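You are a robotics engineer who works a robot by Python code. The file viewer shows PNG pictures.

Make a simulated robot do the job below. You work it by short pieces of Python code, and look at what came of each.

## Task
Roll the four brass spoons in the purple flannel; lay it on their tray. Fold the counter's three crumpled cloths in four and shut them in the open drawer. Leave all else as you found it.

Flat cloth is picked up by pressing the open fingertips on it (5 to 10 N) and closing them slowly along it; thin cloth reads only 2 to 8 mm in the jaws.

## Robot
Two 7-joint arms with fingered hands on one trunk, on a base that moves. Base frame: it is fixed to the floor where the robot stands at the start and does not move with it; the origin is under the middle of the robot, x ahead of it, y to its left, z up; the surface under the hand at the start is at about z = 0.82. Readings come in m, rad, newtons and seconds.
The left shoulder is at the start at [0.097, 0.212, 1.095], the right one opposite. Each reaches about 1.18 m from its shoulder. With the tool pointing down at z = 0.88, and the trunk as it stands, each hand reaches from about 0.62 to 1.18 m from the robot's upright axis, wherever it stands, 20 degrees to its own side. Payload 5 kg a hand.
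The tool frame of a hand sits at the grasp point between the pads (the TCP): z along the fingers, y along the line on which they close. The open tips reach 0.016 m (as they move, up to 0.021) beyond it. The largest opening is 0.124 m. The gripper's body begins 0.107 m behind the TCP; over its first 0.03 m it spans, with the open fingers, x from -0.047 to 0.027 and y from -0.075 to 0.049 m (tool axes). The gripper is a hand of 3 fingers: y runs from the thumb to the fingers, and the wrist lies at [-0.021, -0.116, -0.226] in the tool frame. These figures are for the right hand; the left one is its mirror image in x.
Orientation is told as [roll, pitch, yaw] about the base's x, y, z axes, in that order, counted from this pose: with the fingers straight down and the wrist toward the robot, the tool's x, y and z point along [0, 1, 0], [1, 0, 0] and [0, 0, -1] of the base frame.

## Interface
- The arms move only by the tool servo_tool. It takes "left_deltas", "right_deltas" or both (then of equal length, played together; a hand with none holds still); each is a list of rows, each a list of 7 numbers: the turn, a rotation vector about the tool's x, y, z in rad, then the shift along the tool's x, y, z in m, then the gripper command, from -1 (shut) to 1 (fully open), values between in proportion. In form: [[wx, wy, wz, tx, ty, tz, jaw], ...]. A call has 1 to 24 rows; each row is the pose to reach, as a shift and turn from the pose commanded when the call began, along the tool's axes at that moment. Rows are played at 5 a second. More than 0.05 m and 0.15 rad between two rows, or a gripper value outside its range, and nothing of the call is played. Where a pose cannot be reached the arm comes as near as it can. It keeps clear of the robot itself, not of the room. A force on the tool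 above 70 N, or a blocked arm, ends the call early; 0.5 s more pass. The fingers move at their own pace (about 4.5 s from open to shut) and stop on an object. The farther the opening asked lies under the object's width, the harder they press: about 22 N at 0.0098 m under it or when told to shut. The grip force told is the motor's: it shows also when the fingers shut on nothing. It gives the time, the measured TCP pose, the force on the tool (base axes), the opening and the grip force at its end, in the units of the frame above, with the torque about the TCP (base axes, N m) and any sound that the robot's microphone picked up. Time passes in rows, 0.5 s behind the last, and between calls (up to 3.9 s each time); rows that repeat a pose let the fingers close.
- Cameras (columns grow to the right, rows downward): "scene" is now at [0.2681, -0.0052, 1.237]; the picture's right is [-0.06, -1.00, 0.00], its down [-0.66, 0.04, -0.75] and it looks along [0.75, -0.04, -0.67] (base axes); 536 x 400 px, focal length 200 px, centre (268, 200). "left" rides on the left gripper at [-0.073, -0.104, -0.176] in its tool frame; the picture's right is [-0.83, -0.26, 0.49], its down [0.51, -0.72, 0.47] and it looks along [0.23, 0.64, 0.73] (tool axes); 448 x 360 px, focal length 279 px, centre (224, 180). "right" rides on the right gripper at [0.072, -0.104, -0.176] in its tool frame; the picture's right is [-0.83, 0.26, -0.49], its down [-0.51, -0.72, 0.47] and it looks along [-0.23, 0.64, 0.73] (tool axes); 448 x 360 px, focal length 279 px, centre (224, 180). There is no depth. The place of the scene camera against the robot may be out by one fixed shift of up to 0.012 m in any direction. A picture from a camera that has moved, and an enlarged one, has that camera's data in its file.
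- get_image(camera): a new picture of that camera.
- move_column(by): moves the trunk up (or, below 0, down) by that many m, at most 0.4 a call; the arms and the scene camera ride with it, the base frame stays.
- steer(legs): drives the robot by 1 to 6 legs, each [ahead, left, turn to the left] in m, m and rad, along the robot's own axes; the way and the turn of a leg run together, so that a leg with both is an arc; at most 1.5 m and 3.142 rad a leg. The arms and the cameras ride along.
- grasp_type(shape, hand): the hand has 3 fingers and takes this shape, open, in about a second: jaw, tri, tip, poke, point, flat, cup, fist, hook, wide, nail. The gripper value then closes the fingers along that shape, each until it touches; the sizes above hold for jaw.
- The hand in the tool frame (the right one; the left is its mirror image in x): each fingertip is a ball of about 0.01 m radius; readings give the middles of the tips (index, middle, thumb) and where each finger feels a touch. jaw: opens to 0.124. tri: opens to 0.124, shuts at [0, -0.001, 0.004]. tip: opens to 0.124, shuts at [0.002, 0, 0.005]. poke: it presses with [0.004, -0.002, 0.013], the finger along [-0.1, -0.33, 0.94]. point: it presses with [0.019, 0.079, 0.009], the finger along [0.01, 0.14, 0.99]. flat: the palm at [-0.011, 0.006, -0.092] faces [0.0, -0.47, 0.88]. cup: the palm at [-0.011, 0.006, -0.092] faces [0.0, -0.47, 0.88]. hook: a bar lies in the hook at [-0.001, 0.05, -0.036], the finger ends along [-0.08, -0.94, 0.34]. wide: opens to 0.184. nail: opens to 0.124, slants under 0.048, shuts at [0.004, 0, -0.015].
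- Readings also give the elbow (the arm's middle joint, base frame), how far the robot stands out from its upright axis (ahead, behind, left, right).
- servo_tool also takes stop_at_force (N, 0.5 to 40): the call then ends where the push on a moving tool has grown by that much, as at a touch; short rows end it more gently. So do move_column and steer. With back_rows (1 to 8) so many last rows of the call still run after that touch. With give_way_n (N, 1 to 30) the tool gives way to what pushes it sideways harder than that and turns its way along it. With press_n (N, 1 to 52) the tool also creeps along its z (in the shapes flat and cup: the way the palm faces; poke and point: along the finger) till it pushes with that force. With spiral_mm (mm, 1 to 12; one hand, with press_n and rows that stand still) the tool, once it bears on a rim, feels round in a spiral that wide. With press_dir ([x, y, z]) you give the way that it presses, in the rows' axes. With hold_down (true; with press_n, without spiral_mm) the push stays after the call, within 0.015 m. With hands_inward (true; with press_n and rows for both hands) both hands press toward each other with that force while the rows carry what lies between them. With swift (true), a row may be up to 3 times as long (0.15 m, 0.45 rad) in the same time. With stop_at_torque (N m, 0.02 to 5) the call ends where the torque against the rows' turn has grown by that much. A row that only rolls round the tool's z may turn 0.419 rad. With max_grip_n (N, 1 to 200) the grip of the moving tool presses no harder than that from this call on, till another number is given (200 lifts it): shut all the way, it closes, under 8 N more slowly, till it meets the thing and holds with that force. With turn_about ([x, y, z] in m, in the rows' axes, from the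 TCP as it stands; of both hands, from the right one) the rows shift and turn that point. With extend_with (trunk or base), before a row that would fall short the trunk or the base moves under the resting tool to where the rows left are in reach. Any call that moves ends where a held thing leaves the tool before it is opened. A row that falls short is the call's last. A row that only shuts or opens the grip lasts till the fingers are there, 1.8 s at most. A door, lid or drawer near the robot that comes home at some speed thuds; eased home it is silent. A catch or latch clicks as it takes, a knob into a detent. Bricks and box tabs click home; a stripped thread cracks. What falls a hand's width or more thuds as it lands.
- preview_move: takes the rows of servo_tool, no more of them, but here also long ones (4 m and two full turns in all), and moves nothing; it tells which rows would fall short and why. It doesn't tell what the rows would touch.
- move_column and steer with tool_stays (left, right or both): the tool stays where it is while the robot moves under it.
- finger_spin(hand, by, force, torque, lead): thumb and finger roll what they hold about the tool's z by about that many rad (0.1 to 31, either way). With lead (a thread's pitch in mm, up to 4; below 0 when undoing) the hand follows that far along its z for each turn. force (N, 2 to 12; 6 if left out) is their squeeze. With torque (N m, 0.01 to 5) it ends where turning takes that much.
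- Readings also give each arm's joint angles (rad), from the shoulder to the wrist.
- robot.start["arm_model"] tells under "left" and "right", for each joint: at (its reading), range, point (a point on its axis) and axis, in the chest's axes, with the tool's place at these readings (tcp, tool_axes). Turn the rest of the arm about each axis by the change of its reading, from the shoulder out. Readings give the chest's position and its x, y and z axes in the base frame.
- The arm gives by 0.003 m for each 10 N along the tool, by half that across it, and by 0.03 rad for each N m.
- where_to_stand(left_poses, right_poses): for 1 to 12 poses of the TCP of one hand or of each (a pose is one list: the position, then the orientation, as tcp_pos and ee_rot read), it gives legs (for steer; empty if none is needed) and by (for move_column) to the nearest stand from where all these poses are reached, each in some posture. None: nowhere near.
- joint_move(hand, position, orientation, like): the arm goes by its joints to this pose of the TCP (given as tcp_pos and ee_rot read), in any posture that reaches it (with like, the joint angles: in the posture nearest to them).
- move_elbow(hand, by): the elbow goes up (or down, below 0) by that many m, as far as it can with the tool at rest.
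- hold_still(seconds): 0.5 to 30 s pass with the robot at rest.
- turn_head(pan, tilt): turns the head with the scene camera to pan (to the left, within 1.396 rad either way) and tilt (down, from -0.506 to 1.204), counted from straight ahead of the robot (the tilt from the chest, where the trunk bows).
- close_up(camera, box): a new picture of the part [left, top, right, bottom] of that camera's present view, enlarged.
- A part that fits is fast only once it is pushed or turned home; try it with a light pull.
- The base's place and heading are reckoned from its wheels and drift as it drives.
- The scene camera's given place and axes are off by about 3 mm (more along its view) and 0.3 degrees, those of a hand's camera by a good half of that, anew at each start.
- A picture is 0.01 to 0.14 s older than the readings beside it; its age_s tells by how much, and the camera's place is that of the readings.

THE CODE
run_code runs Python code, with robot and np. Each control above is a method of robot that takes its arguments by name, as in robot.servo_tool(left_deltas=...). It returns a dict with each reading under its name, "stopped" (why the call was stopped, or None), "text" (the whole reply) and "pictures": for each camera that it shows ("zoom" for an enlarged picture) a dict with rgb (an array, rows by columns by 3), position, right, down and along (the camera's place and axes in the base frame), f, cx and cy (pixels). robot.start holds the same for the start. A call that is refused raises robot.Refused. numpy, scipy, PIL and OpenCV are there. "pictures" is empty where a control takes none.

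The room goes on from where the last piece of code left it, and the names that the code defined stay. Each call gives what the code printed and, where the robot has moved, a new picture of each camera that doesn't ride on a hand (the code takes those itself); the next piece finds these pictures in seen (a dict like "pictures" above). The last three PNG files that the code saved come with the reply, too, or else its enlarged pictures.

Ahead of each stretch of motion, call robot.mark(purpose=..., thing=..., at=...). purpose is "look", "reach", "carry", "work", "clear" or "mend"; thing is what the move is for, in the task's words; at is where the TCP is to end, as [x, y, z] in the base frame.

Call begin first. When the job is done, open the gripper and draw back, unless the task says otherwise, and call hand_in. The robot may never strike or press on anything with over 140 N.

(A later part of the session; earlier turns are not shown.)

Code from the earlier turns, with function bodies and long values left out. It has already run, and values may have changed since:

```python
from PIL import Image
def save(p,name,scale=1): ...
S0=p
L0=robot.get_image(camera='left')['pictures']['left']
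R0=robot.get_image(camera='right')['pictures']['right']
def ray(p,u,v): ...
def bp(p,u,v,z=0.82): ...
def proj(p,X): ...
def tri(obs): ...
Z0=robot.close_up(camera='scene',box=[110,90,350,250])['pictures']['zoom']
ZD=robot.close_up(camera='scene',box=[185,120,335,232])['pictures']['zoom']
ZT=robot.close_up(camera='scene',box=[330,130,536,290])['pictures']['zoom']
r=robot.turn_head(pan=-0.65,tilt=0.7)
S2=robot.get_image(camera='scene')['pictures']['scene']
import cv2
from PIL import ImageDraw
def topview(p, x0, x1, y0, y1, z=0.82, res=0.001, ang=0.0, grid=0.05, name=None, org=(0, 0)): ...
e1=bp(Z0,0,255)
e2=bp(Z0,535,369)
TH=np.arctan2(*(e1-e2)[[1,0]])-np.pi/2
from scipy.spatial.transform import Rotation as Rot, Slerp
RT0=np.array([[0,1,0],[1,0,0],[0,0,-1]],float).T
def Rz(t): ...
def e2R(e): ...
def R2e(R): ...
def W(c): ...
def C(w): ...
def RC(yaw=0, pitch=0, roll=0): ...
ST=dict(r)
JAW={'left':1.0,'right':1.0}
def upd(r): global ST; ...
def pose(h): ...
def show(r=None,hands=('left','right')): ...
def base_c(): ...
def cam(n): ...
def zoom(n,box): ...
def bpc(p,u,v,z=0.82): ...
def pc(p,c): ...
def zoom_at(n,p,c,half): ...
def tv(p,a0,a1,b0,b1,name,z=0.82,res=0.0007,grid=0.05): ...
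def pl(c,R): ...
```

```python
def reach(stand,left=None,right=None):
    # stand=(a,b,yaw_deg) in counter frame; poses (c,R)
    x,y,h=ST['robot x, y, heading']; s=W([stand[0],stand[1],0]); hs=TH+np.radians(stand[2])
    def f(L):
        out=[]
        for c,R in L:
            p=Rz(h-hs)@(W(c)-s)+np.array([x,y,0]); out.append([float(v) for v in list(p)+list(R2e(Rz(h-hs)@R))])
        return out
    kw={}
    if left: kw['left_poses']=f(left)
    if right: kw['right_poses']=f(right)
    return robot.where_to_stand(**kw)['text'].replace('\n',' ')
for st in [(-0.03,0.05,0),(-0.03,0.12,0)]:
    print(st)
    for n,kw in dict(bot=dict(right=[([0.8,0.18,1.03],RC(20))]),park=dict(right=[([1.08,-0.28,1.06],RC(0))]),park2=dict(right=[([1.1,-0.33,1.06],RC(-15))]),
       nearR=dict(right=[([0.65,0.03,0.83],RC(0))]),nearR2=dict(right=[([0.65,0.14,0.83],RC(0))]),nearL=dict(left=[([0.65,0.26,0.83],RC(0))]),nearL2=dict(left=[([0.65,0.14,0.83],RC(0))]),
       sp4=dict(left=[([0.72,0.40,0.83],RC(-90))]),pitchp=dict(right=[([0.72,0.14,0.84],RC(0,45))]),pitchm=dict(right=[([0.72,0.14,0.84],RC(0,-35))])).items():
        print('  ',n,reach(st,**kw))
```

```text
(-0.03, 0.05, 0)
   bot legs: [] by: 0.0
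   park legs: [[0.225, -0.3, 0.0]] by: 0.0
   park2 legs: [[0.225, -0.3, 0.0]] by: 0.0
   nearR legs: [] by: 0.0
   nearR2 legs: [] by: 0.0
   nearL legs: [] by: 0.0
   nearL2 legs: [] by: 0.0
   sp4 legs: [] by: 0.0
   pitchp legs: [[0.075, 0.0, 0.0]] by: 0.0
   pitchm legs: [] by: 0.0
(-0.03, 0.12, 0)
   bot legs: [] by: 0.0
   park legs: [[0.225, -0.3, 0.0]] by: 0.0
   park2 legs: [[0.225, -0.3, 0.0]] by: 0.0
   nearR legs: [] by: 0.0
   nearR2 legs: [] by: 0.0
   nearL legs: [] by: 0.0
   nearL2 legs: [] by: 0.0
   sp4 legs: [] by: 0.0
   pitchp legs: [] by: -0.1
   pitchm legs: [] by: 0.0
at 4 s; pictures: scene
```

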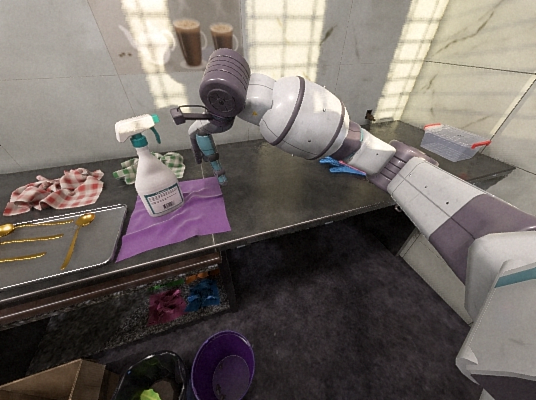

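```python
AM=robot.start['arm_model']
from scipy.optimize import least_squares
def fk(h,q,chest=None,pts=False):
    m=AM[h]; Rm=np.eye(3); t=np.zeros(3); P=[]
    for i in range(7):
        p=np.array(m['point'][i]);ax=np.array(m['axis'][i]);ax=ax/np.linalg.norm(ax)
        P.append(Rm@p+t)
        Ri=cv2.Rodrigues(ax*(q[i]-m['at'][i]))[0]
        t=t+Rm@(p-Ri@p); Rm=Rm@Ri
    cp,cR=chest if chest is not None else (np.array(ST['chest position']),np.array(ST['chest axes']).T)
    pos=cp+cR@(Rm@np.array(m['tcp'])+t); R=cR@Rm@np.array(m['tool_axes']).T
    if pts: return pos,R,[cp+cR@x for x in P]
    return pos,R
def chest_at(stand,dz=0):
    x,y,h=ST['robot x, y, heading']; s=W([stand[0],stand[1],0]); hs=TH+np.radians(stand[2])
    return Rz(hs-h)@(np.array(ST['chest position'])-[x,y,0])+s+[0,0,dz], Rz(hs-h)@np.array(ST['chest axes']).T
def ik(h,c,R,q0=None,chest=None):
    q0=np.array(ST[h+'_joint angles'] if q0 is None else q0,float); rg=np.array(AM[h]['range']); lo,hi=rg[:,0]+0.03,rg[:,1]-0.03
    q0=np.clip(q0,lo+1e-3,hi-1e-3); tgt=W(c)
    def f(q):
        p,Rr=fk(h,q,chest); return np.r_[(p-tgt),0.3*cv2.Rodrigues(Rr@R.T)[0].ravel(),0.002*(q-q0)]
    s=least_squares(f,q0,bounds=(lo,hi),max_nfev=60); e=f(s.x)
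    return s.x,np.linalg.norm(e[:6])
p,R,P=fk('right',ST['right_joint angles'],pts=True); print(p,R2e(R)); print(np.array(P))
ch=chest_at((-0.03,0.05,0))
for z in (0.83,1.05):
  for a in (0.85,0.9,0.95,1.0,1.05,1.1):
    q,e=ik('right',[a,-0.28,z],RC(0),chest=ch); print(z,a,round(e,4),np.round(q,2), reach((-0.03,0.05,0),right=[([a,-0.28,z],RC(0))]))
```

```text
[ 0.7431 -0.217   0.9383] [-0.0005  0.0052  0.0045]
[[ 0.0973 -0.1282  1.0948]
 [ 0.0973 -0.2119  1.0948]
 [ 0.1787 -0.3235  1.0556]
 [ 0.3976 -0.5667  0.9763]
 [ 0.4931 -0.4732  1.0346]
 [ 0.6286 -0.2387  1.1644]
 [ 0.6615 -0.2386  1.1202]]
0.83 0.85 0.0 [ 1.66  0.88 -0.88  1.64 -2.25  1.3  -2.55] legs: [] by: 0.0
0.83 0.9 0.0 [ 1.71  0.8  -0.89  1.47 -2.26  1.27 -2.62] legs: [] by: 0.0
0.83 0.95 0.0 [ 1.77  0.7  -0.91  1.29 -2.26  1.23 -2.71] legs: [[0.075, 0.0, 0.0]] by: 0.0
0.83 1.0 0.0 [ 1.84  0.6  -0.92  1.07 -2.25  1.18 -2.8 ] legs: [[0.075, 0.0, 0.0]] by: -0.1
0.83 1.05 0.0001 [ 1.92  0.47 -0.92  0.79 -2.24  1.11 -2.94] legs: [[0.075, 0.0, 0.0], [0.0, 0.0, 0.262]] by: -0.1
0.83 1.1 0.0142 [ 2.17  0.38 -1.68  0.48 -1.59  0.84 -2.97] legs: [[0.15, -0.225, 0.0]] by: -0.2
1.05 0.85 0.0 [ 1.96  0.82 -0.81  1.57 -2.13  1.6  -2.63] legs: [] by: 0.0
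1.05 0.9 0.0 [ 2.01  0.74 -0.84  1.4  -2.16  1.56 -2.7 ] legs: [[0.075, 0.0, 0.0]] by: 0.0
1.05 0.95 0.0 [ 2.06  0.65 -0.86  1.21 -2.18  1.5  -2.78] legs: [[0.075, 0.0, 0.0]] by: 0.0
1.05 1.0 0.0 [ 2.12  0.55 -0.88  0.98 -2.2   1.43 -2.88] legs: [[0.075, 0.0, 0.0], [0.0, 0.0, 0.262]] by: 0.0
1.05 1.05 0.0002 [ 2.28  0.45 -1.18  0.65 -1.98  1.25 -2.97] legs: [[0.15, -0.225, 0.0]] by: 0.0
1.05 1.1 0.0274 [ 2.41  0.37 -1.66  0.48 -1.58  1.05 -2.97] legs: [[0.225, -0.3, 0.0]] by: 0.0
at 4 s; pictures: scene
```

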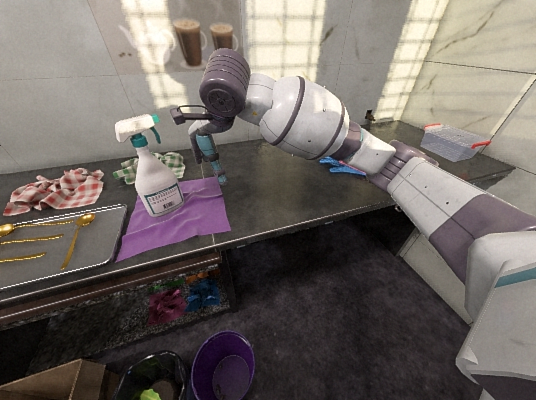

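```python
for c,yw in [([1.1,-0.2,1.04],0),([1.1,-0.28,1.04],-10),([1.08,-0.33,1.04],-15),([1.1,-0.33,1.04],-20),([1.05,-0.4,1.04],-20),([0.802,0.178,1.03],20)]:
    q,e=ik('right',c,RC(yw)); print(c,yw,round(e,4),np.round(q,2))
zb=zoom('scene',[90,100,210,230]); save(zb,'z.png',2)
print(zb['rgb'].shape)
```

```text
[1.1, -0.2, 1.04] 0 0.0 [ 2.09  0.77 -0.86  0.99 -2.27  1.44 -2.78]
[1.1, -0.28, 1.04] -10 0.0 [ 2.09  0.84 -0.86  0.97 -2.32  1.46 -2.69]
[1.08, -0.33, 1.04] -15 0.0 [ 2.06  0.91 -0.84  1.04 -2.33  1.49 -2.63]
[1.1, -0.33, 1.04] -20 0.0 [ 2.1   0.86 -0.88  0.94 -2.38  1.48 -2.58]
[1.05, -0.4, 1.04] -20 0.0 [ 2.01  1.02 -0.81  1.11 -2.32  1.51 -2.6 ]
[0.802, 0.178, 1.03] 20 0.0 [ 1.98  0.56 -0.93  1.79 -2.24  1.77 -2.24]
(400, 536, 3)
at 4 s; pictures: z.png
```

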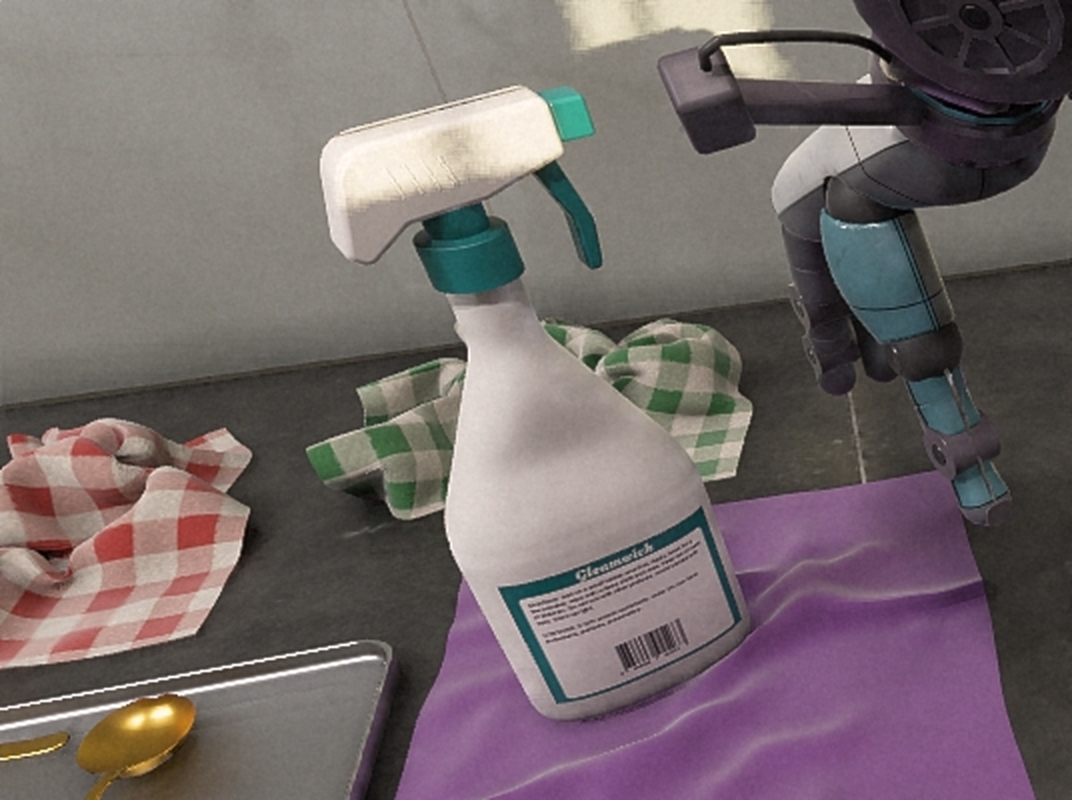

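```python
from scipy.interpolate import PchipInterpolator
CMD={h:pose(h) for h in('left','right')}
def cur(h):
    p,R=CMD[h]; return C(p),R
def sync(h=None):
    for k in ([h] if h else ('left','right')): CMD[k]=pose(k)
def J(w): return float(np.clip(2*w/0.124-1,-1,1))
def _norm(h,wps):
    c,R=cur(h); j=JAW[h]; out=[(c,R,j)]
    for w in wps:
        w=list(w)+[None]*(3-len(w))
        c=np.array(w[0],float) if w[0] is not None else c; R=w[1] if w[1] is not None else R; j=w[2] if w[2] is not None else j
        out.append((c,R,j))
    return out
def _cost(P,v,w):
    return np.array([max(np.linalg.norm(b[0]-a[0])/v,np.linalg.norm(Rot.from_matrix(b[1]@a[1].T).as_rotvec())/w,0.3) for a,b in zip(P[:-1],P[1:])])
def plan(left=None,right=None,v=0.04,w=0.12,ease=True,hold=0):
    P={h:_norm(h,x) for h,x in(('left',left),('right',right)) if x}
    cs={h:_cost(P[h],v,w) for h in P}
    if len(P)==2 and len(cs['left'])==len(cs['right']):
        m=np.maximum(cs['left'],cs['right']); cs={h:m for h in P}
    n=int(np.ceil(max(c.sum() for c in cs.values())+(1 if ease else 0)))
    while True:
        k=np.arange(n+1,dtype=float)
        if ease and n>=4:
            sp=np.ones(n); sp[0]=0.55; sp[-1]=0.45; s=np.r_[0,np.cumsum(sp)]/sp.sum()
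        else: s=k/n
        T={};ok=True
        for h in P:
            t=np.r_[0,np.cumsum(cs[h])]; t/=t[-1]
            pos=PchipInterpolator(t,np.array([x[0] for x in P[h]]))(s)
            Rs=Slerp(t,Rot.from_matrix(np.array([x[1] for x in P[h]])))(np.clip(s,0,1)).as_matrix()
            js=np.interp(s,t,[x[2] for x in P[h]])
            if np.linalg.norm(np.diff(pos,axis=0),axis=1).max()>0.048: ok=False
            if max(np.linalg.norm(Rot.from_matrix(b@a.T).as_rotvec()) for a,b in zip(Rs[:-1],Rs[1:]))>0.143: ok=False
            T[h]=[(pos[i],Rs[i],js[i]) for i in range(1,n+1)]; T[h]+= [T[h][-1]]*hold
        if ok: return T
        n+=1
def torows(h,L):
    p0,R0_=CMD[h]
    return [[float(x) for x in list(Rot.from_matrix(R0_.T@R).as_rotvec())+list(R0_.T@(W(c)-p0))+[np.clip(j,-1,1)]] for c,R,j in L]
def play(T,quiet=False,**kw):
    n=len(next(iter(T.values()))); nch=int(np.ceil(n/24)); sz=int(np.ceil(n/nch))
    for i in range(0,n,sz):
        r=upd(robot.servo_tool(**{h+'_deltas':torows(h,T[h][i:i+sz]) for h in T},**kw))
        for h in T:
            c,R,j=T[h][i:i+sz][-1]; JAW[h]=j
            pm,Rm=pose(h); err=np.linalg.norm(pm-W(c)); ea=np.linalg.norm(Rot.from_matrix(Rm@R.T).as_rotvec())
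            if r['stopped'] or 'press_n' in kw or 'give_way_n' in kw or err>0.006 or ea>0.04:
                CMD[h]=(pm,Rm)
                if not r['stopped'] and 'press_n' not in kw: print('  ! off',h,round(err,4),round(ea,3))
            else:
                CMD[h]=(pm,Rm) if np.linalg.norm(ST[h+'_contact_force'])<3 else (W(c),R)
        if r['stopped']: break
    if not quiet: show(r,tuple(T))
    return r
def go(left=None,right=None,v=0.04,w=0.12,ease=True,hold=0,quiet=False,**kw):
    return play(plan(left,right,v,w,ease,hold),quiet=quiet,**kw)
def prev(left=None,right=None,**kw):
    T=plan(left,right,**kw); n=len(next(iter(T.values()))); idx=np.unique(np.linspace(0,n-1,min(n,24)).round().astype(int))
    print(n,'rows:',robot.preview_move(**{h+'_deltas':torows(h,[T[h][i] for i in idx]) for h in T})['text'])
def mark(p,t,c): robot.mark(purpose=p,thing=t,at=[float(x) for x in W(c)])
def head(pan,tilt): upd(robot.turn_head(pan=pan,tilt=tilt))
mark('reach','spray bottle',[0.802,0.178,1.125])
head(-0.25,0.72)
RB=RC(17)
c0=cur('right')[0]
wp=[([c0[0]+0.005,c0[1]+0.005,1.06],RB),([0.79,0.09,1.122],RB),([0.802,0.178,1.125],RB)]
prev(right=wp)
go(right=wp)
R1=cam('right'); save(R1,'r.png',2)
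S3=cam('scene'); Z3=zoom_at('scene',S3,[0.8,0.178,1.03],60); save(Z3,'z.png',2)
```

```text
9 rows: every row is in reach
right fingertips at the last pose, as now bent (base frame): [[0.888, -0.081, 1.121], [0.888, -0.106, 1.12], [0.745, -0.086, 1.123]]
t 7.3 stopped None
  right c [0.8019 0.1771 1.1255] rpy [ 0.1  0.2 17.2] F [-0.  -0.2 -0.1] w 0.1238 g 0.0 elb [ 0.63 -0.25  1.13] q [ 2.23  0.57 -1.06  1.69 -2.06  1.77 -2.18]
  > right joints allow a turn about the tool's z of: [2.094, -0.698]
at 7 s; pictures: scene, r.png, z.png
```

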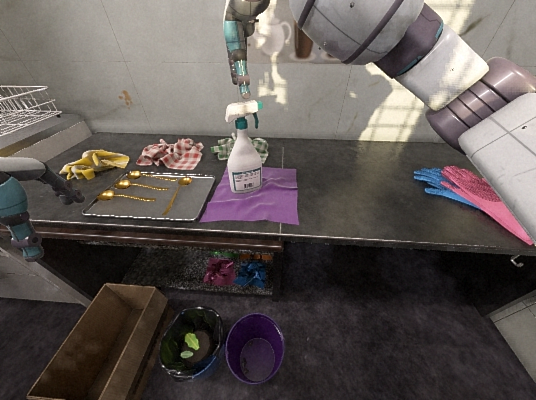

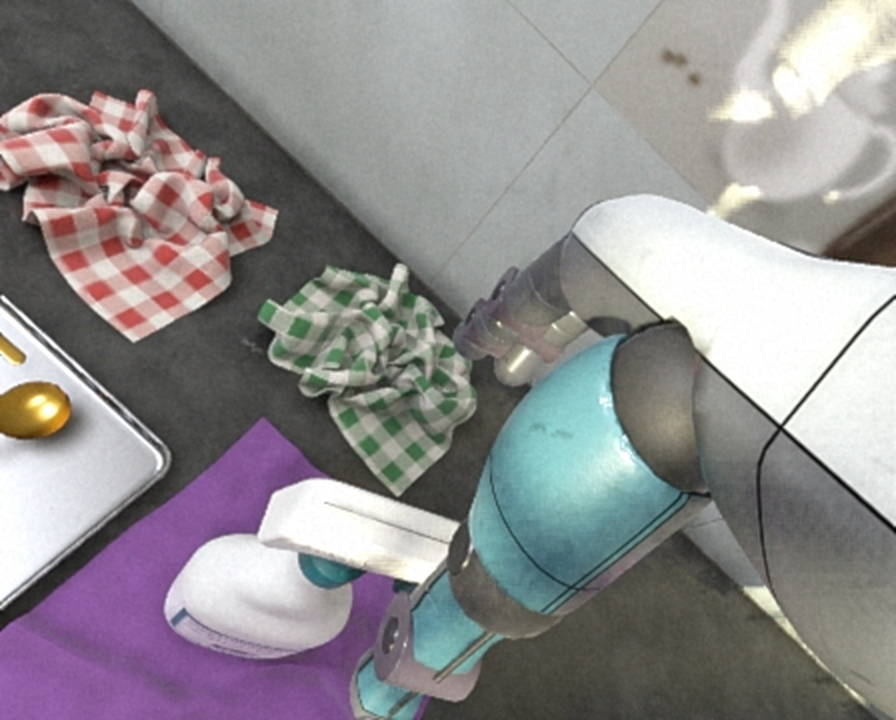

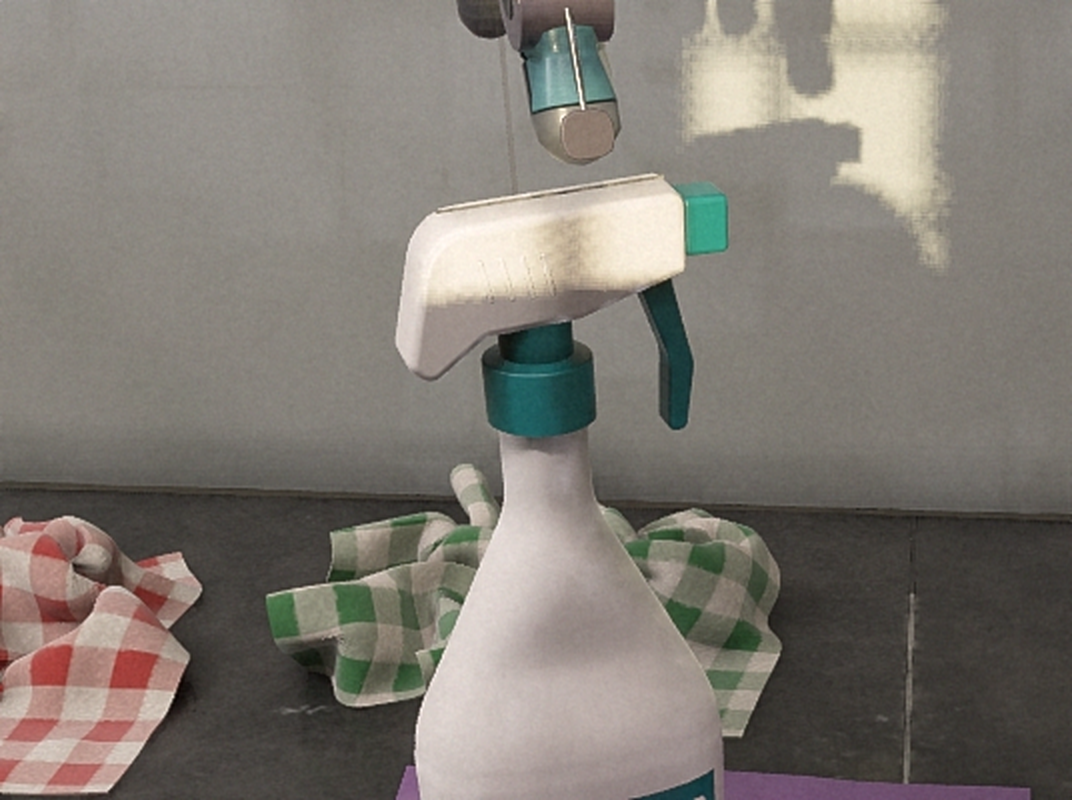

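```python
X,e=tri([(Z3,540/2,388/2),(R1,333/2,556/2)]); print('collar',C(X),e)
X,e=tri([(Z3,440/2,211/2),(R1,323/2,502/2)]); print('seam rear',C(X),e)
X,e=tri([(Z3,738/2,737/2),(R1,398/2,495/2)]); print('green corner',C(X),e)
print(bpc(R1,323/2,502/2,1.083),bpc(R1,448/2,543/2,1.092))
ZG0=zoom('right',[115,115,255,255]); save(ZG0,'zg.png',2)
ZR0=zoom('right',[0,35,160,175]); save(ZR0,'zr.png',2)
tv(R1,0.6,1.22,0.0,0.75,'t.png')
```

```text
collar [0.785  0.1777 1.0381] [array([-5.4,  1.7]), array([3.3, 1.3])]
seam rear [0.7783 0.2006 1.089 ] [array([-6.8,  1.8]), array([4.6, 1.9])]
green corner [0.9559 0.1376 0.8189] [array([-3.6,  1.3]), array([1.6, 0.6])]
[0.7795 0.2039 1.083 ] [0.8003 0.1535 1.092 ]
at 7 s; pictures: zg.png, zr.png, t.png
```

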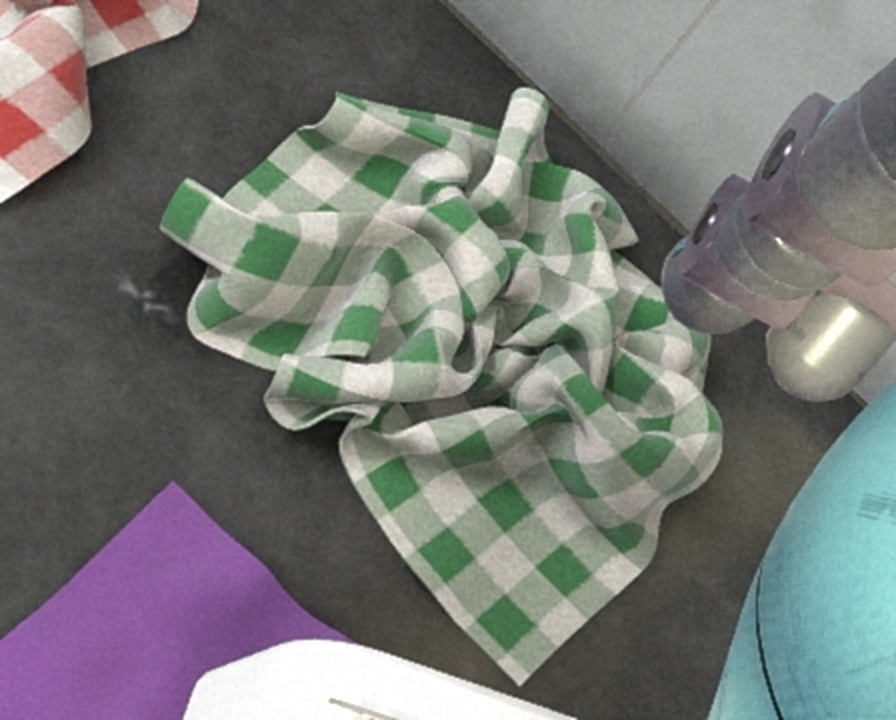

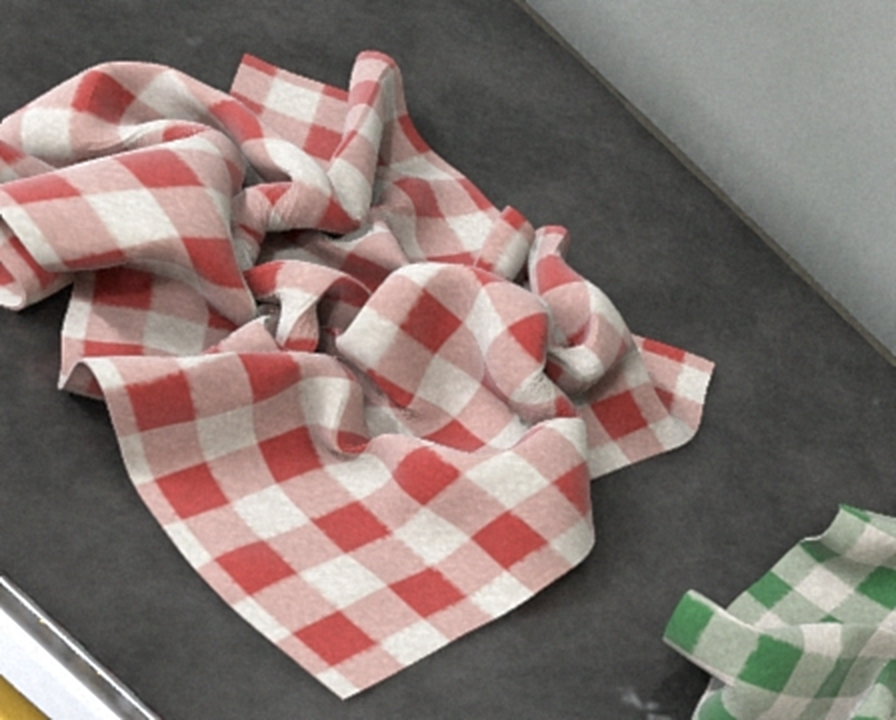

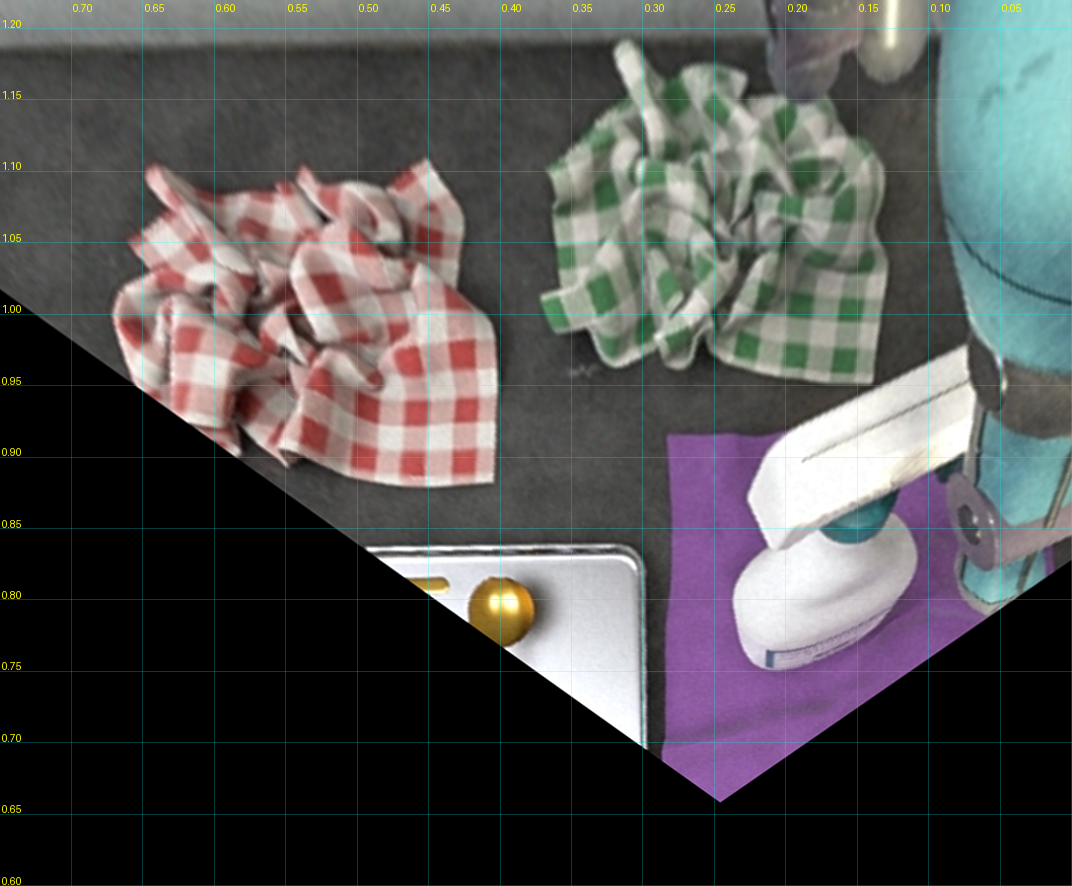

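```python
pR,RR=pose('right'); th=pR+RR@np.array(ST['right_fingertips'][2]); print('thumb proj',proj(Z3,th)*2)
pairs=[ [(Z3,738/2,737/2),(ZG0,520/2,685/2)], [(Z3,110/2,792/2),(ZR0,346/2,698/2)], [(Z3,409/2,767/2),(ZG0,174/2,481/2)], [(Z3,440/2,211/2),(R1,323/2,502/2)],
 [(Z3,268/2,594/2),(ZG0,190/2,180/2)], [(Z3,330/2,533/2),(ZG0,338/2,93/2)],[(Z3,182/2,552/2),(ZR0,714/2,363/2)],
 [(Z0,1007/2,410/2),(R0,492/2,411/2)],[(Z0,415/2,544/2),(L0,687/2,288/2)],[(Z0,548/2,363/2),(L0,619/2,68/2),(ZR0,346/2,698/2)],[(Z0,857/2,208/2),(R0,376/2,76/2)],[(Z0,325/2,318/2),(L0,395/2,162/2)]]
def sh(p,d): q=dict(p); q['position']=np.array(p['position'])+d; return q
def res(x):
    out=[]
    for o in pairs:
        oo=[(sh(o[0][0],x),)+o[0][1:]]+o[1:]
        X,_=tri(oo)
        for p,u,v in oo: out+=list((proj(p,X)-[u,v])/p['f']*np.linalg.norm(X-p['position']))
    out+=list((proj(sh(Z3,x),th)-[577/2,126/2])/Z3['f']*0.5)
    return np.r_[out,0.1*x]
s=least_squares(res,np.zeros(3)); print(s.x,np.round(s.fun*1000,1))
for o in pairs:
    print(C(tri([(sh(o[0][0],s.x),)+o[0][1:]]+o[1:])[0]))
print(C(tri([(sh(Z3,s.x),540/2,388/2),(R1,333/2,556/2)])[0]))
```

```text
thumb proj [547.1847 123.0533]
[-0.0088  0.0081  0.0009] [ 0.4 -0.2 -0.4 -0.2  0.5 -0.  -0.4 -0.3  0.  -0.  -0.  -0.1 -0.1  0.
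  0.1  0.   0.6 -0.1 -0.5 -0.3 -0.9  0.1  0.8  0.5 -1.2 -0.1  0.9  0.7
 -1.7  0.1  1.2  0.9 -0.   0.1  0.  -0.1  2.9  1.3 -3.5 -1.3 -1.9  1.1
 -0.2 -0.4 -0.1  0.5 -0.1  2.1 -0.9 -1.9 -0.7 -2.8 -0.9  0.8  0.1]
[0.955  0.1399 0.8156]
[0.8854 0.407  0.8173]
[0.9182 0.2836 0.8155]
[0.7772 0.2041 1.0881]
[0.9832 0.3571 0.8635]
[1.0739 0.3562 0.8514]
[1.1058 0.449  0.8231]
[0.9344 0.0091 0.8065]
[0.6266 0.3976 0.8265]
[0.8835 0.4066 0.8174]
[0.8025 0.1419 1.019 ]
[0.8732 0.6256 0.8354]
[0.7842 0.181  1.0364]
at 7 s; pictures: none, as the robot has not moved
```

```python
SSH=np.array([-0.0088,0.0081,0.0009])
def fixs(p):
    p=dict(p); p['position']=np.array(p['position'])+Rz(ST['robot x, y, heading'][2])@SSH; return p
def cam(n):
    p=robot.get_image(camera=n)['pictures'][n]; return fixs(p) if n=='scene' else p
def zoom(n,box):
    p=robot.close_up(camera=n,box=[float(x) for x in box])['pictures']['zoom']; return fixs(p) if n=='scene' else p
BOT=np.array([0.7845,0.183,1.022]); RB=RC(22)
mark('reach','spray bottle',BOT)
go(right=[([0.785,0.183,1.10],RB,0.6),(BOT,RB,0.2)],v=0.03)
def grip(h,j=-1,n=2,**kw):
    hs=('left','right') if h=='both' else (h,)
    T={k:[(cur(k)[0],cur(k)[1],j)]*n for k in hs}
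    return play(T,**kw)
r=grip('right',-1,2); print(r['text'])
save(cam('right'),'r.png',2); save(zoom_at('scene',cam('scene'),BOT,60),'z.png',2)
```

```text
t 8.7 stopped None
  right c [0.7856 0.1832 1.0215] rpy [-0.2 -0.4 22. ] F [ 0.2  0.2 -0.1] w 0.0774 g 2.5 elb [ 0.63 -0.28  1.07] q [ 2.1   0.63 -1.11  1.83 -2.13  1.65 -2.16]
  > right joints allow a turn about the tool's z of: [4.712, -0.698]
t 11.4 stopped None
  right c [0.7854 0.1833 1.0217] rpy [-0.1 -0.4 22. ] F [ 0.3  0.3 -0.3] w 0.0197 g 15.5 elb [ 0.63 -0.28  1.07] q [ 2.1   0.63 -1.11  1.83 -2.13  1.65 -2.16]
  > right_touch: [[0.0049, 0.0131, 0.0047], [-0.0101, 0.0091, 0.0053], [0.0003, -0.0146, 0.0038]]
  > right joints allow a turn about the tool's z of: [4.712, -0.698]
time: 11.4
left_tcp_pos: [0.6151, 0.3132, 0.949]
left_ee_rot: [0.0, 0.005, 0.002]
left_contact_force: [0.0, -0.2, 0.2]
left_mean force: [0.04, -0.21, 0.15]
left_ft_torque: [0.04, 0.02, 0.02]
left_width: 0.1238
left_finger_force: 0.1
left_shape: jaw
left_fingertips: [[-0.0089, 0.0707, 0.0039], [0.0161, 0.072, 0.0045], [-0.0003, -0.0725, 0.0027]]
left_joint angles: [1.316, 1.089, -0.311, 2.334, 1.052, -1.731, 0.81]
left_elbow: [0.2712, 0.631, 0.938]
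right_tcp_pos: [0.8028, -0.0776, 1.0217]
right_ee_rot: [-0.001, -0.007, 0.058]
right_contact_force: [0.4, 0.2, -0.3]
right_mean force: [0.28, 0.02, -0.16]
right_ft_torque: [0.03, -0.03, 0.03]
right_width: 0.0197
right_finger_force: 15.5
right_shape: jaw
right_fingertips: [[0.0081, 0.0181, 0.0057], [-0.0167, 0.0158, 0.0054], [0.0005, -0.022, 0.0031]]
right_touch: [[0.0049, 0.0131, 0.0047], [-0.0101, 0.0091, 0.0053], [0.0003, -0.0146, 0.0038]]
right_joint angles: [2.096, 0.63, -1.112, 1.833, -2.131, 1.649, -2.157]
right_elbow: [0.5019, -0.4681, 1.0711]
right joints allow a turn about the tool's z of: [4.712, -0.698]
trunk travel left (down, up): [-0.284, 0.28]
robot x, y, heading: [-0.0019, -0.0016, 0.0]
stands out: [0.87, 0.3, 0.73, 0.56]
chest position: [0.081, -0.0002, 1.1066]
chest axes: [[0.8117, 0.0, -0.5841], [0.0, 1.0, 0.0], [0.5841, 0.0, 0.8117]]
head pan, tilt: [-0.248, 0.719]
at 11 s; pictures: scene, r.png, z.png
```

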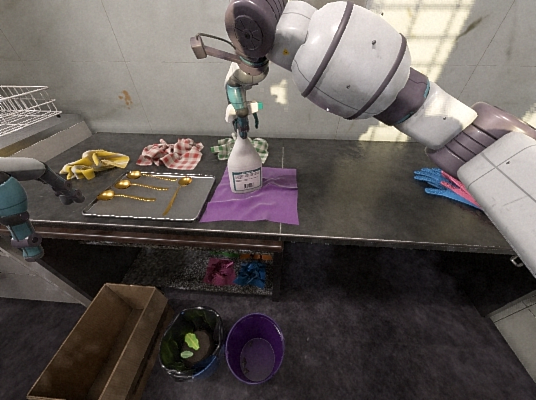

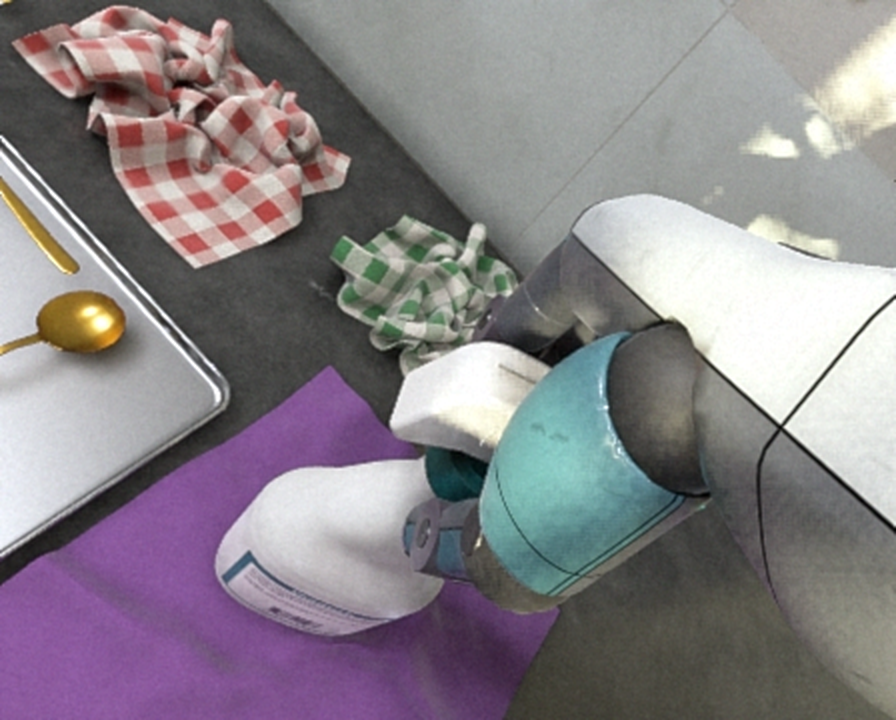

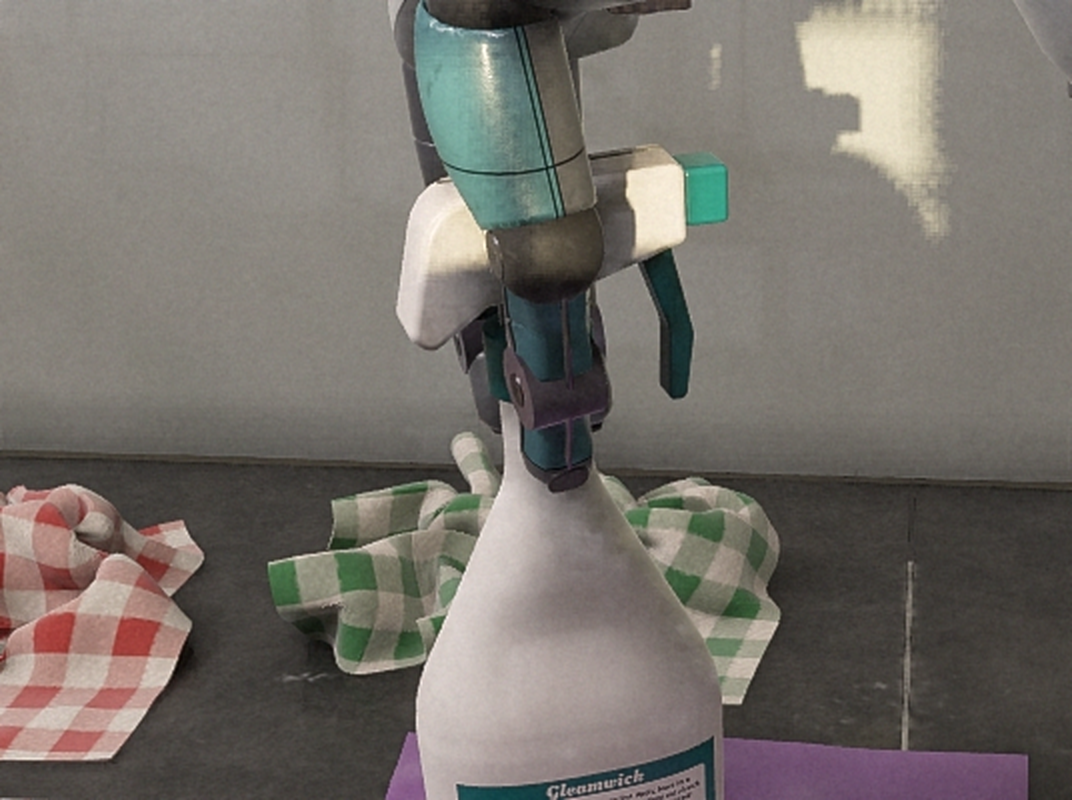

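```python
BOTG=cur('right')
PARK=np.array([1.10,-0.32,1.021]); RP=RC(-12)
mark('carry','spray bottle',PARK)
c0=cur('right')[0]
r=go(right=[(c0+[0,0,0.035],)],v=0.012)
print(ST['right_contact_force'],ST['right_ft_torque'])
if not r['stopped']:
    r=go(right=[([0.88,-0.02,1.07],RC(10)),([1.09,-0.31,1.05],RP),([1.10,-0.32,1.032],RP)],v=0.03,hold=1)
    save(zoom_at('scene',cam('scene'),[1.1,-0.32,0.95],70),'z.png',2)
```

```text
t 12.7 stopped None
  right c [0.7862 0.1841 1.0561] rpy [-0.1 -0.4 22. ] F [ 0.1  0.3 -8.2] w 0.0189 g 21.9 elb [ 0.63 -0.27  1.09] q [ 2.14  0.61 -1.09  1.8  -2.09  1.68 -2.17]
  > right_touch: [[0.004, 0.0131, 0.0049], [-0.0102, 0.0105, 0.0049], [0.0002, -0.0143, 0.0035]]
  > right joints allow a turn about the tool's z of: [4.538, -0.698]
[0.2, 0.2, -8.2] [0.0, -0.05, -0.02]
t 18.2 stopped None
  right c [ 1.0988 -0.3201  1.0316] rpy [ -0.3   0.  -12.1] F [ 0.1  0.3 -8. ] w 0.0189 g 21.9 elb [ 0.58 -0.41  1.1 ] q [ 2.16  0.91 -1.05  0.96 -2.2   1.39 -2.66]
  > right_touch: [[0.0048, 0.0134, 0.005], [-0.0111, 0.0099, 0.0047], [0.0008, -0.0136, 0.0042]]
  > right joints allow a turn about the tool's z of: [1.222, -0.175]
at 18 s; pictures: scene, z.png
```

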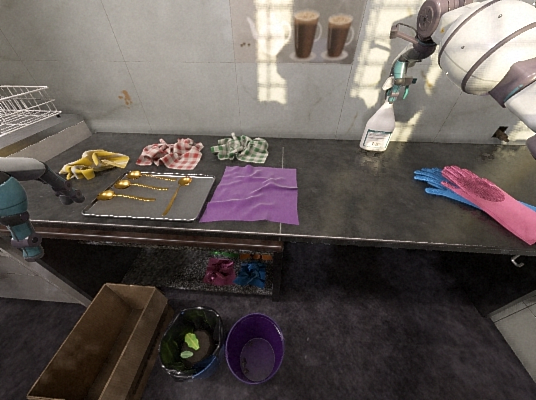

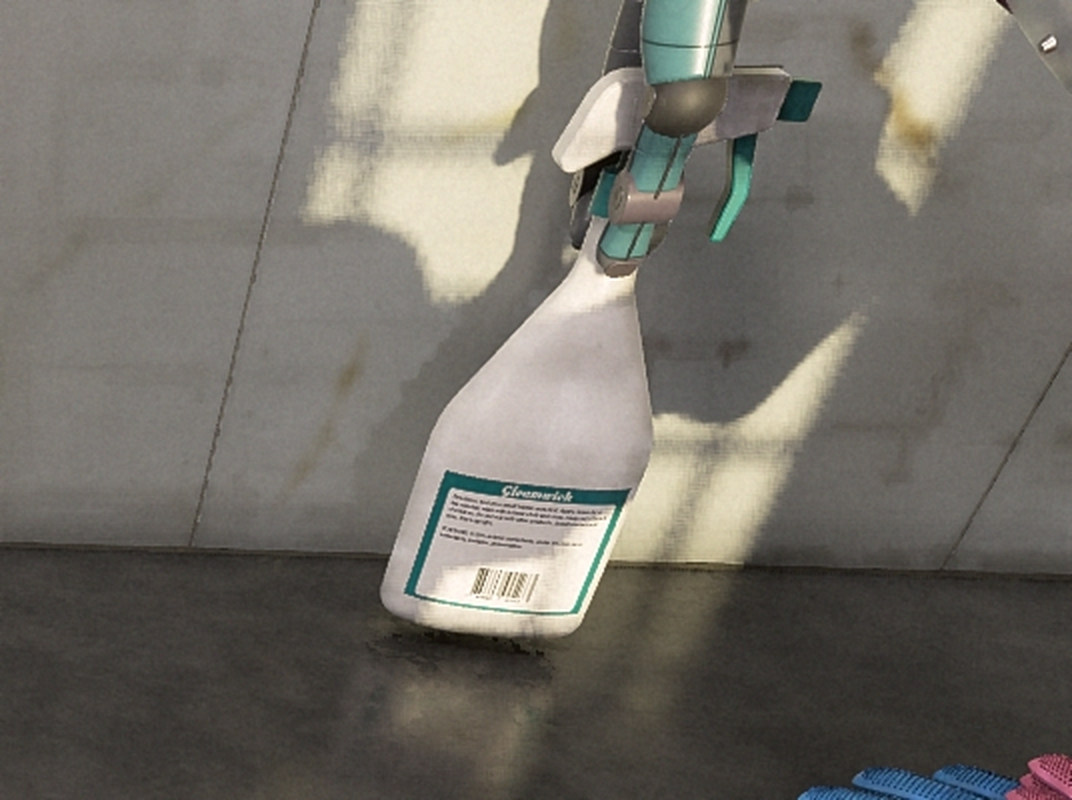

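```python
r=go(right=[([1.099,-0.32,1.010],RP)],v=0.004,ease=False,stop_at_force=7)
if r['stopped'] or ST['right_contact_force'][2]>-2:
    PARKED=cur('right')
    mark('clear','spray bottle',[1.06,-0.31,1.14])
    grip('right',J(0.07),2)
    save(zoom_at('scene',cam('scene'),[1.1,-0.32,0.95],70),'z.png',2)
```

```text
t 19.9 stopped stopped in row 6 (right hand): the force on the tool changed by as much as was asked; the commanded pose now lies on the row's line, as far along as the tool got
  right c [ 1.0969 -0.3196  1.0205] rpy [ -0.1   0.2 -12.2] F [-0.4 -0.3 -5.6] w 0.019 g 22.0 elb [ 0.57 -0.41  1.1 ] q [ 2.14  0.92 -1.05  0.98 -2.19  1.38 -2.65]
  > right_touch: [[0.0054, 0.0129, 0.005], [-0.0114, 0.0103, 0.0053], [-0.0005, -0.0141, 0.0041]]
  > right joints allow a turn about the tool's z of: [1.222, -0.175]
  > stopped in row 6 (right hand): the force on the tool changed by as much as was asked; the commanded pose now lies on the row's line, as far along as the tool got
t 22.5 stopped None
  right c [ 1.098  -0.3209  1.0192] rpy [ -0.1   0.1 -12.2] F [ 0.1  0.1 -0.1] w 0.0675 g 0.1 elb [ 0.57 -0.41  1.1 ] q [ 2.14  0.92 -1.05  0.97 -2.19  1.37 -2.65]
  > right joints allow a turn about the tool's z of: [1.222, -0.175]
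at 23 s; pictures: scene, z.png
```

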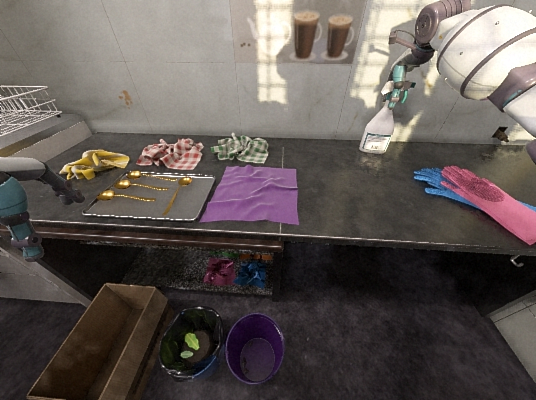

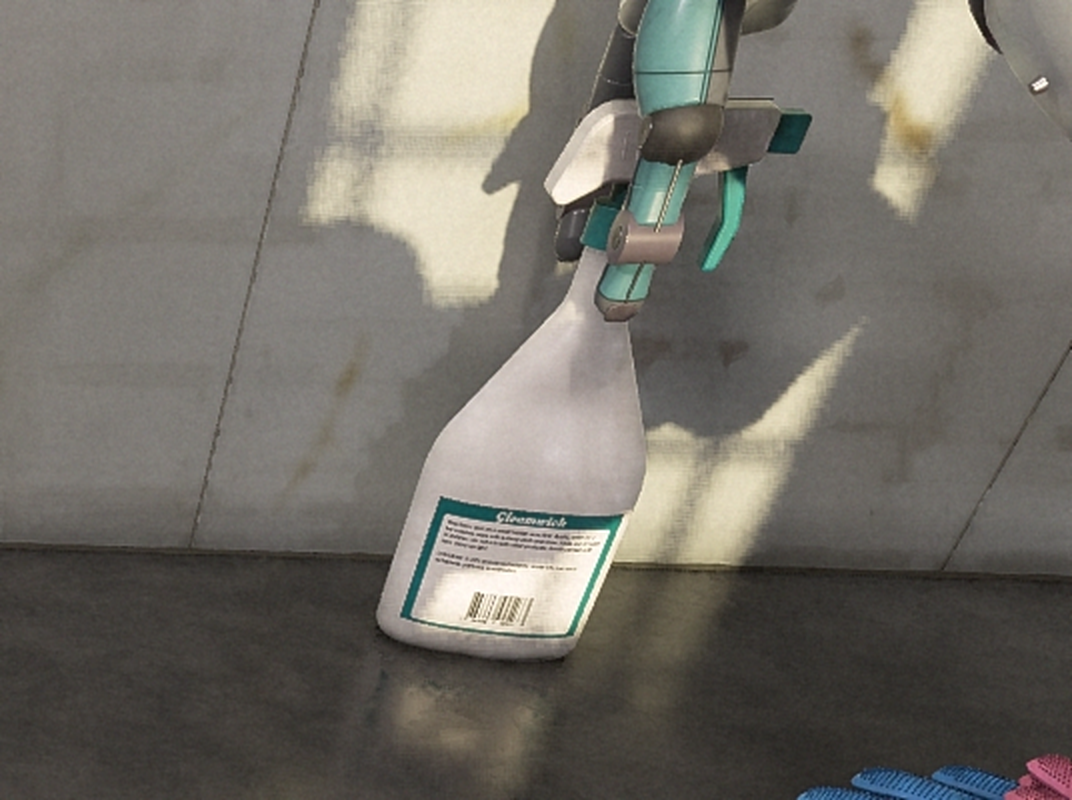

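```python
BOTP=cur('right')
c0=BOTP[0]
rest=C([0.69,-0.21,0.99])
wp=[(c0+[0,0.002,0.06],RP,J(0.075)),(c0+[-0.004,0.01,0.105],RP,J(0.075)),([1.0,-0.24,1.125],RC(-3)),(rest,RC(18),J(0.07))]
prev(right=wp)
mark('clear','spray bottle',rest)
go(right=wp)
def legto(a,b,yaw=0):
    x,y,h=ST['robot x, y, heading']; d=Rz(-h)@(W([a,b,0])-[x,y,0]); return d,TH+np.radians(yaw)-h
print(legto(-0.03,0.14))
save(zoom_at('scene',cam('scene'),[1.1,-0.32,0.95],70),'z.png',2)
```

```text
17 rows: every row is in reach
right fingertips at the last pose, as now bent (base frame): [[0.734, -0.201, 0.986], [0.735, -0.226, 0.986], [0.644, -0.209, 0.988]]
t 26.4 stopped None
  right c [0.7206 0.0221 0.9911] rpy [ 0.2 -0.1 17.9] F [-0.2  0.   0.2] w 0.0707 g 0.1 elb [ 0.55 -0.44  1.06] q [ 2.    1.   -1.04  2.18 -2.04  1.64 -2.08]
  > right joints allow a turn about the tool's z of: [5.236, -0.698]
(array([0.0183, 0.1438, 0.    ]), np.float64(-0.325640493664213))
at 26 s; pictures: scene, z.png
```

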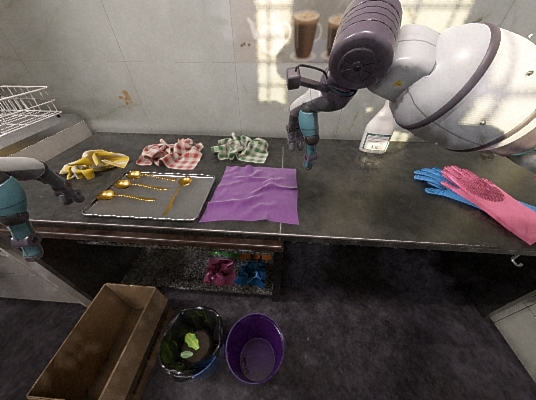

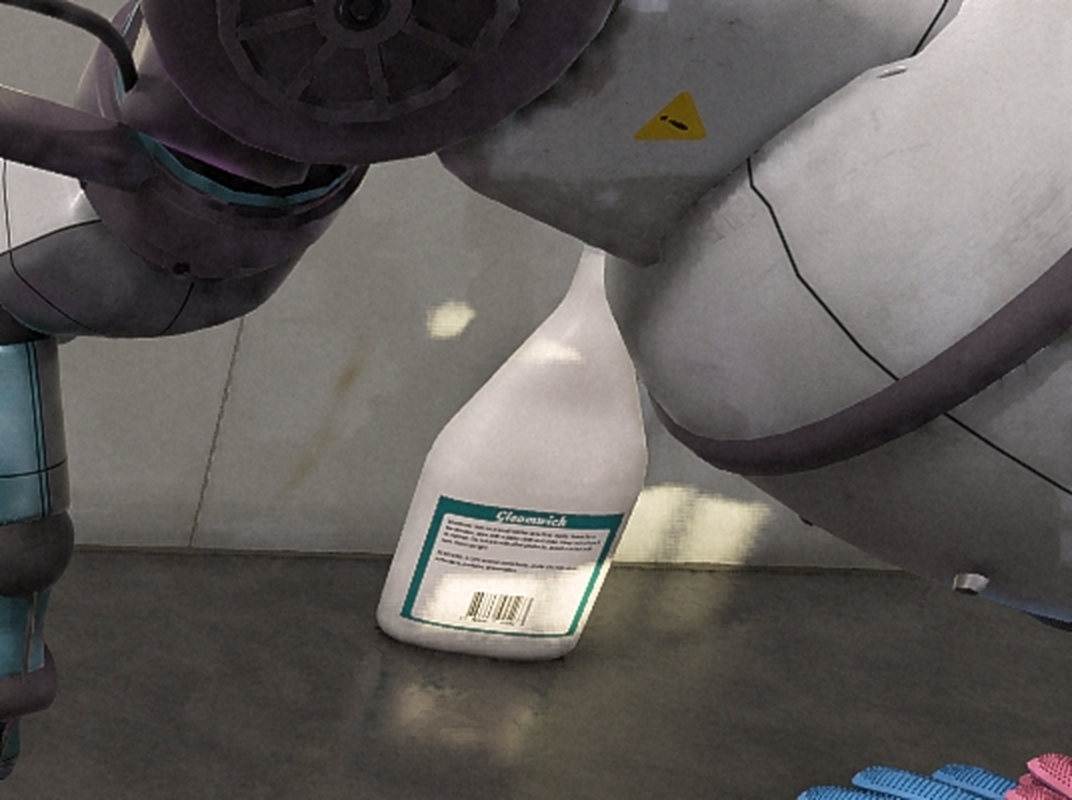

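```python
def arc(a,b,yaw=0):
    d,t=legto(a,b,yaw); k=np.sinc(t/2/np.pi); e=Rz(-t/2)@d/k; return [float(e[0]),float(e[1]),float(t)]
def drive(legs,**kw):
    r=upd(robot.steer(legs=legs,**kw)); sync(); show(r); print('base',base_c()); return r
mark('reach','brass spoons',[0.585,0.453,0.949])
drive([arc(-0.03,0.14)])
head(0.2,0.75)
S4=cam('scene'); Z4=zoom_at('scene',S4,[0.76,0.32,0.82],115); save(Z4,'z.png',2); tv(Z4,0.58,0.96,-0.03,0.68,'t.png',res=0.0005)
L1=cam('left'); save(L1,'l.png',2)
```

```text
t 28.4 stopped None
  left c [0.5845 0.4557 0.9494] rpy [0.1 0.3 0. ] F [-0.1 -0.1  0.3] w 0.1238 g 0.1 elb [0.24 0.77 0.94] q [ 1.32  1.09 -0.31  2.33  1.05 -1.73  0.81]
  right c [ 0.6589 -0.0674  0.9909] rpy [ 0.3 -0.1 -0.8] F [-0.1  0.1 -0.1] w 0.0707 g 0.0 elb [ 0.35 -0.45  1.06] q [ 2.    1.   -1.04  2.18 -2.04  1.64 -2.08]
base [-0.0285  0.1427 -0.0024]
at 30 s; pictures: scene, z.png, t.png, l.png
```

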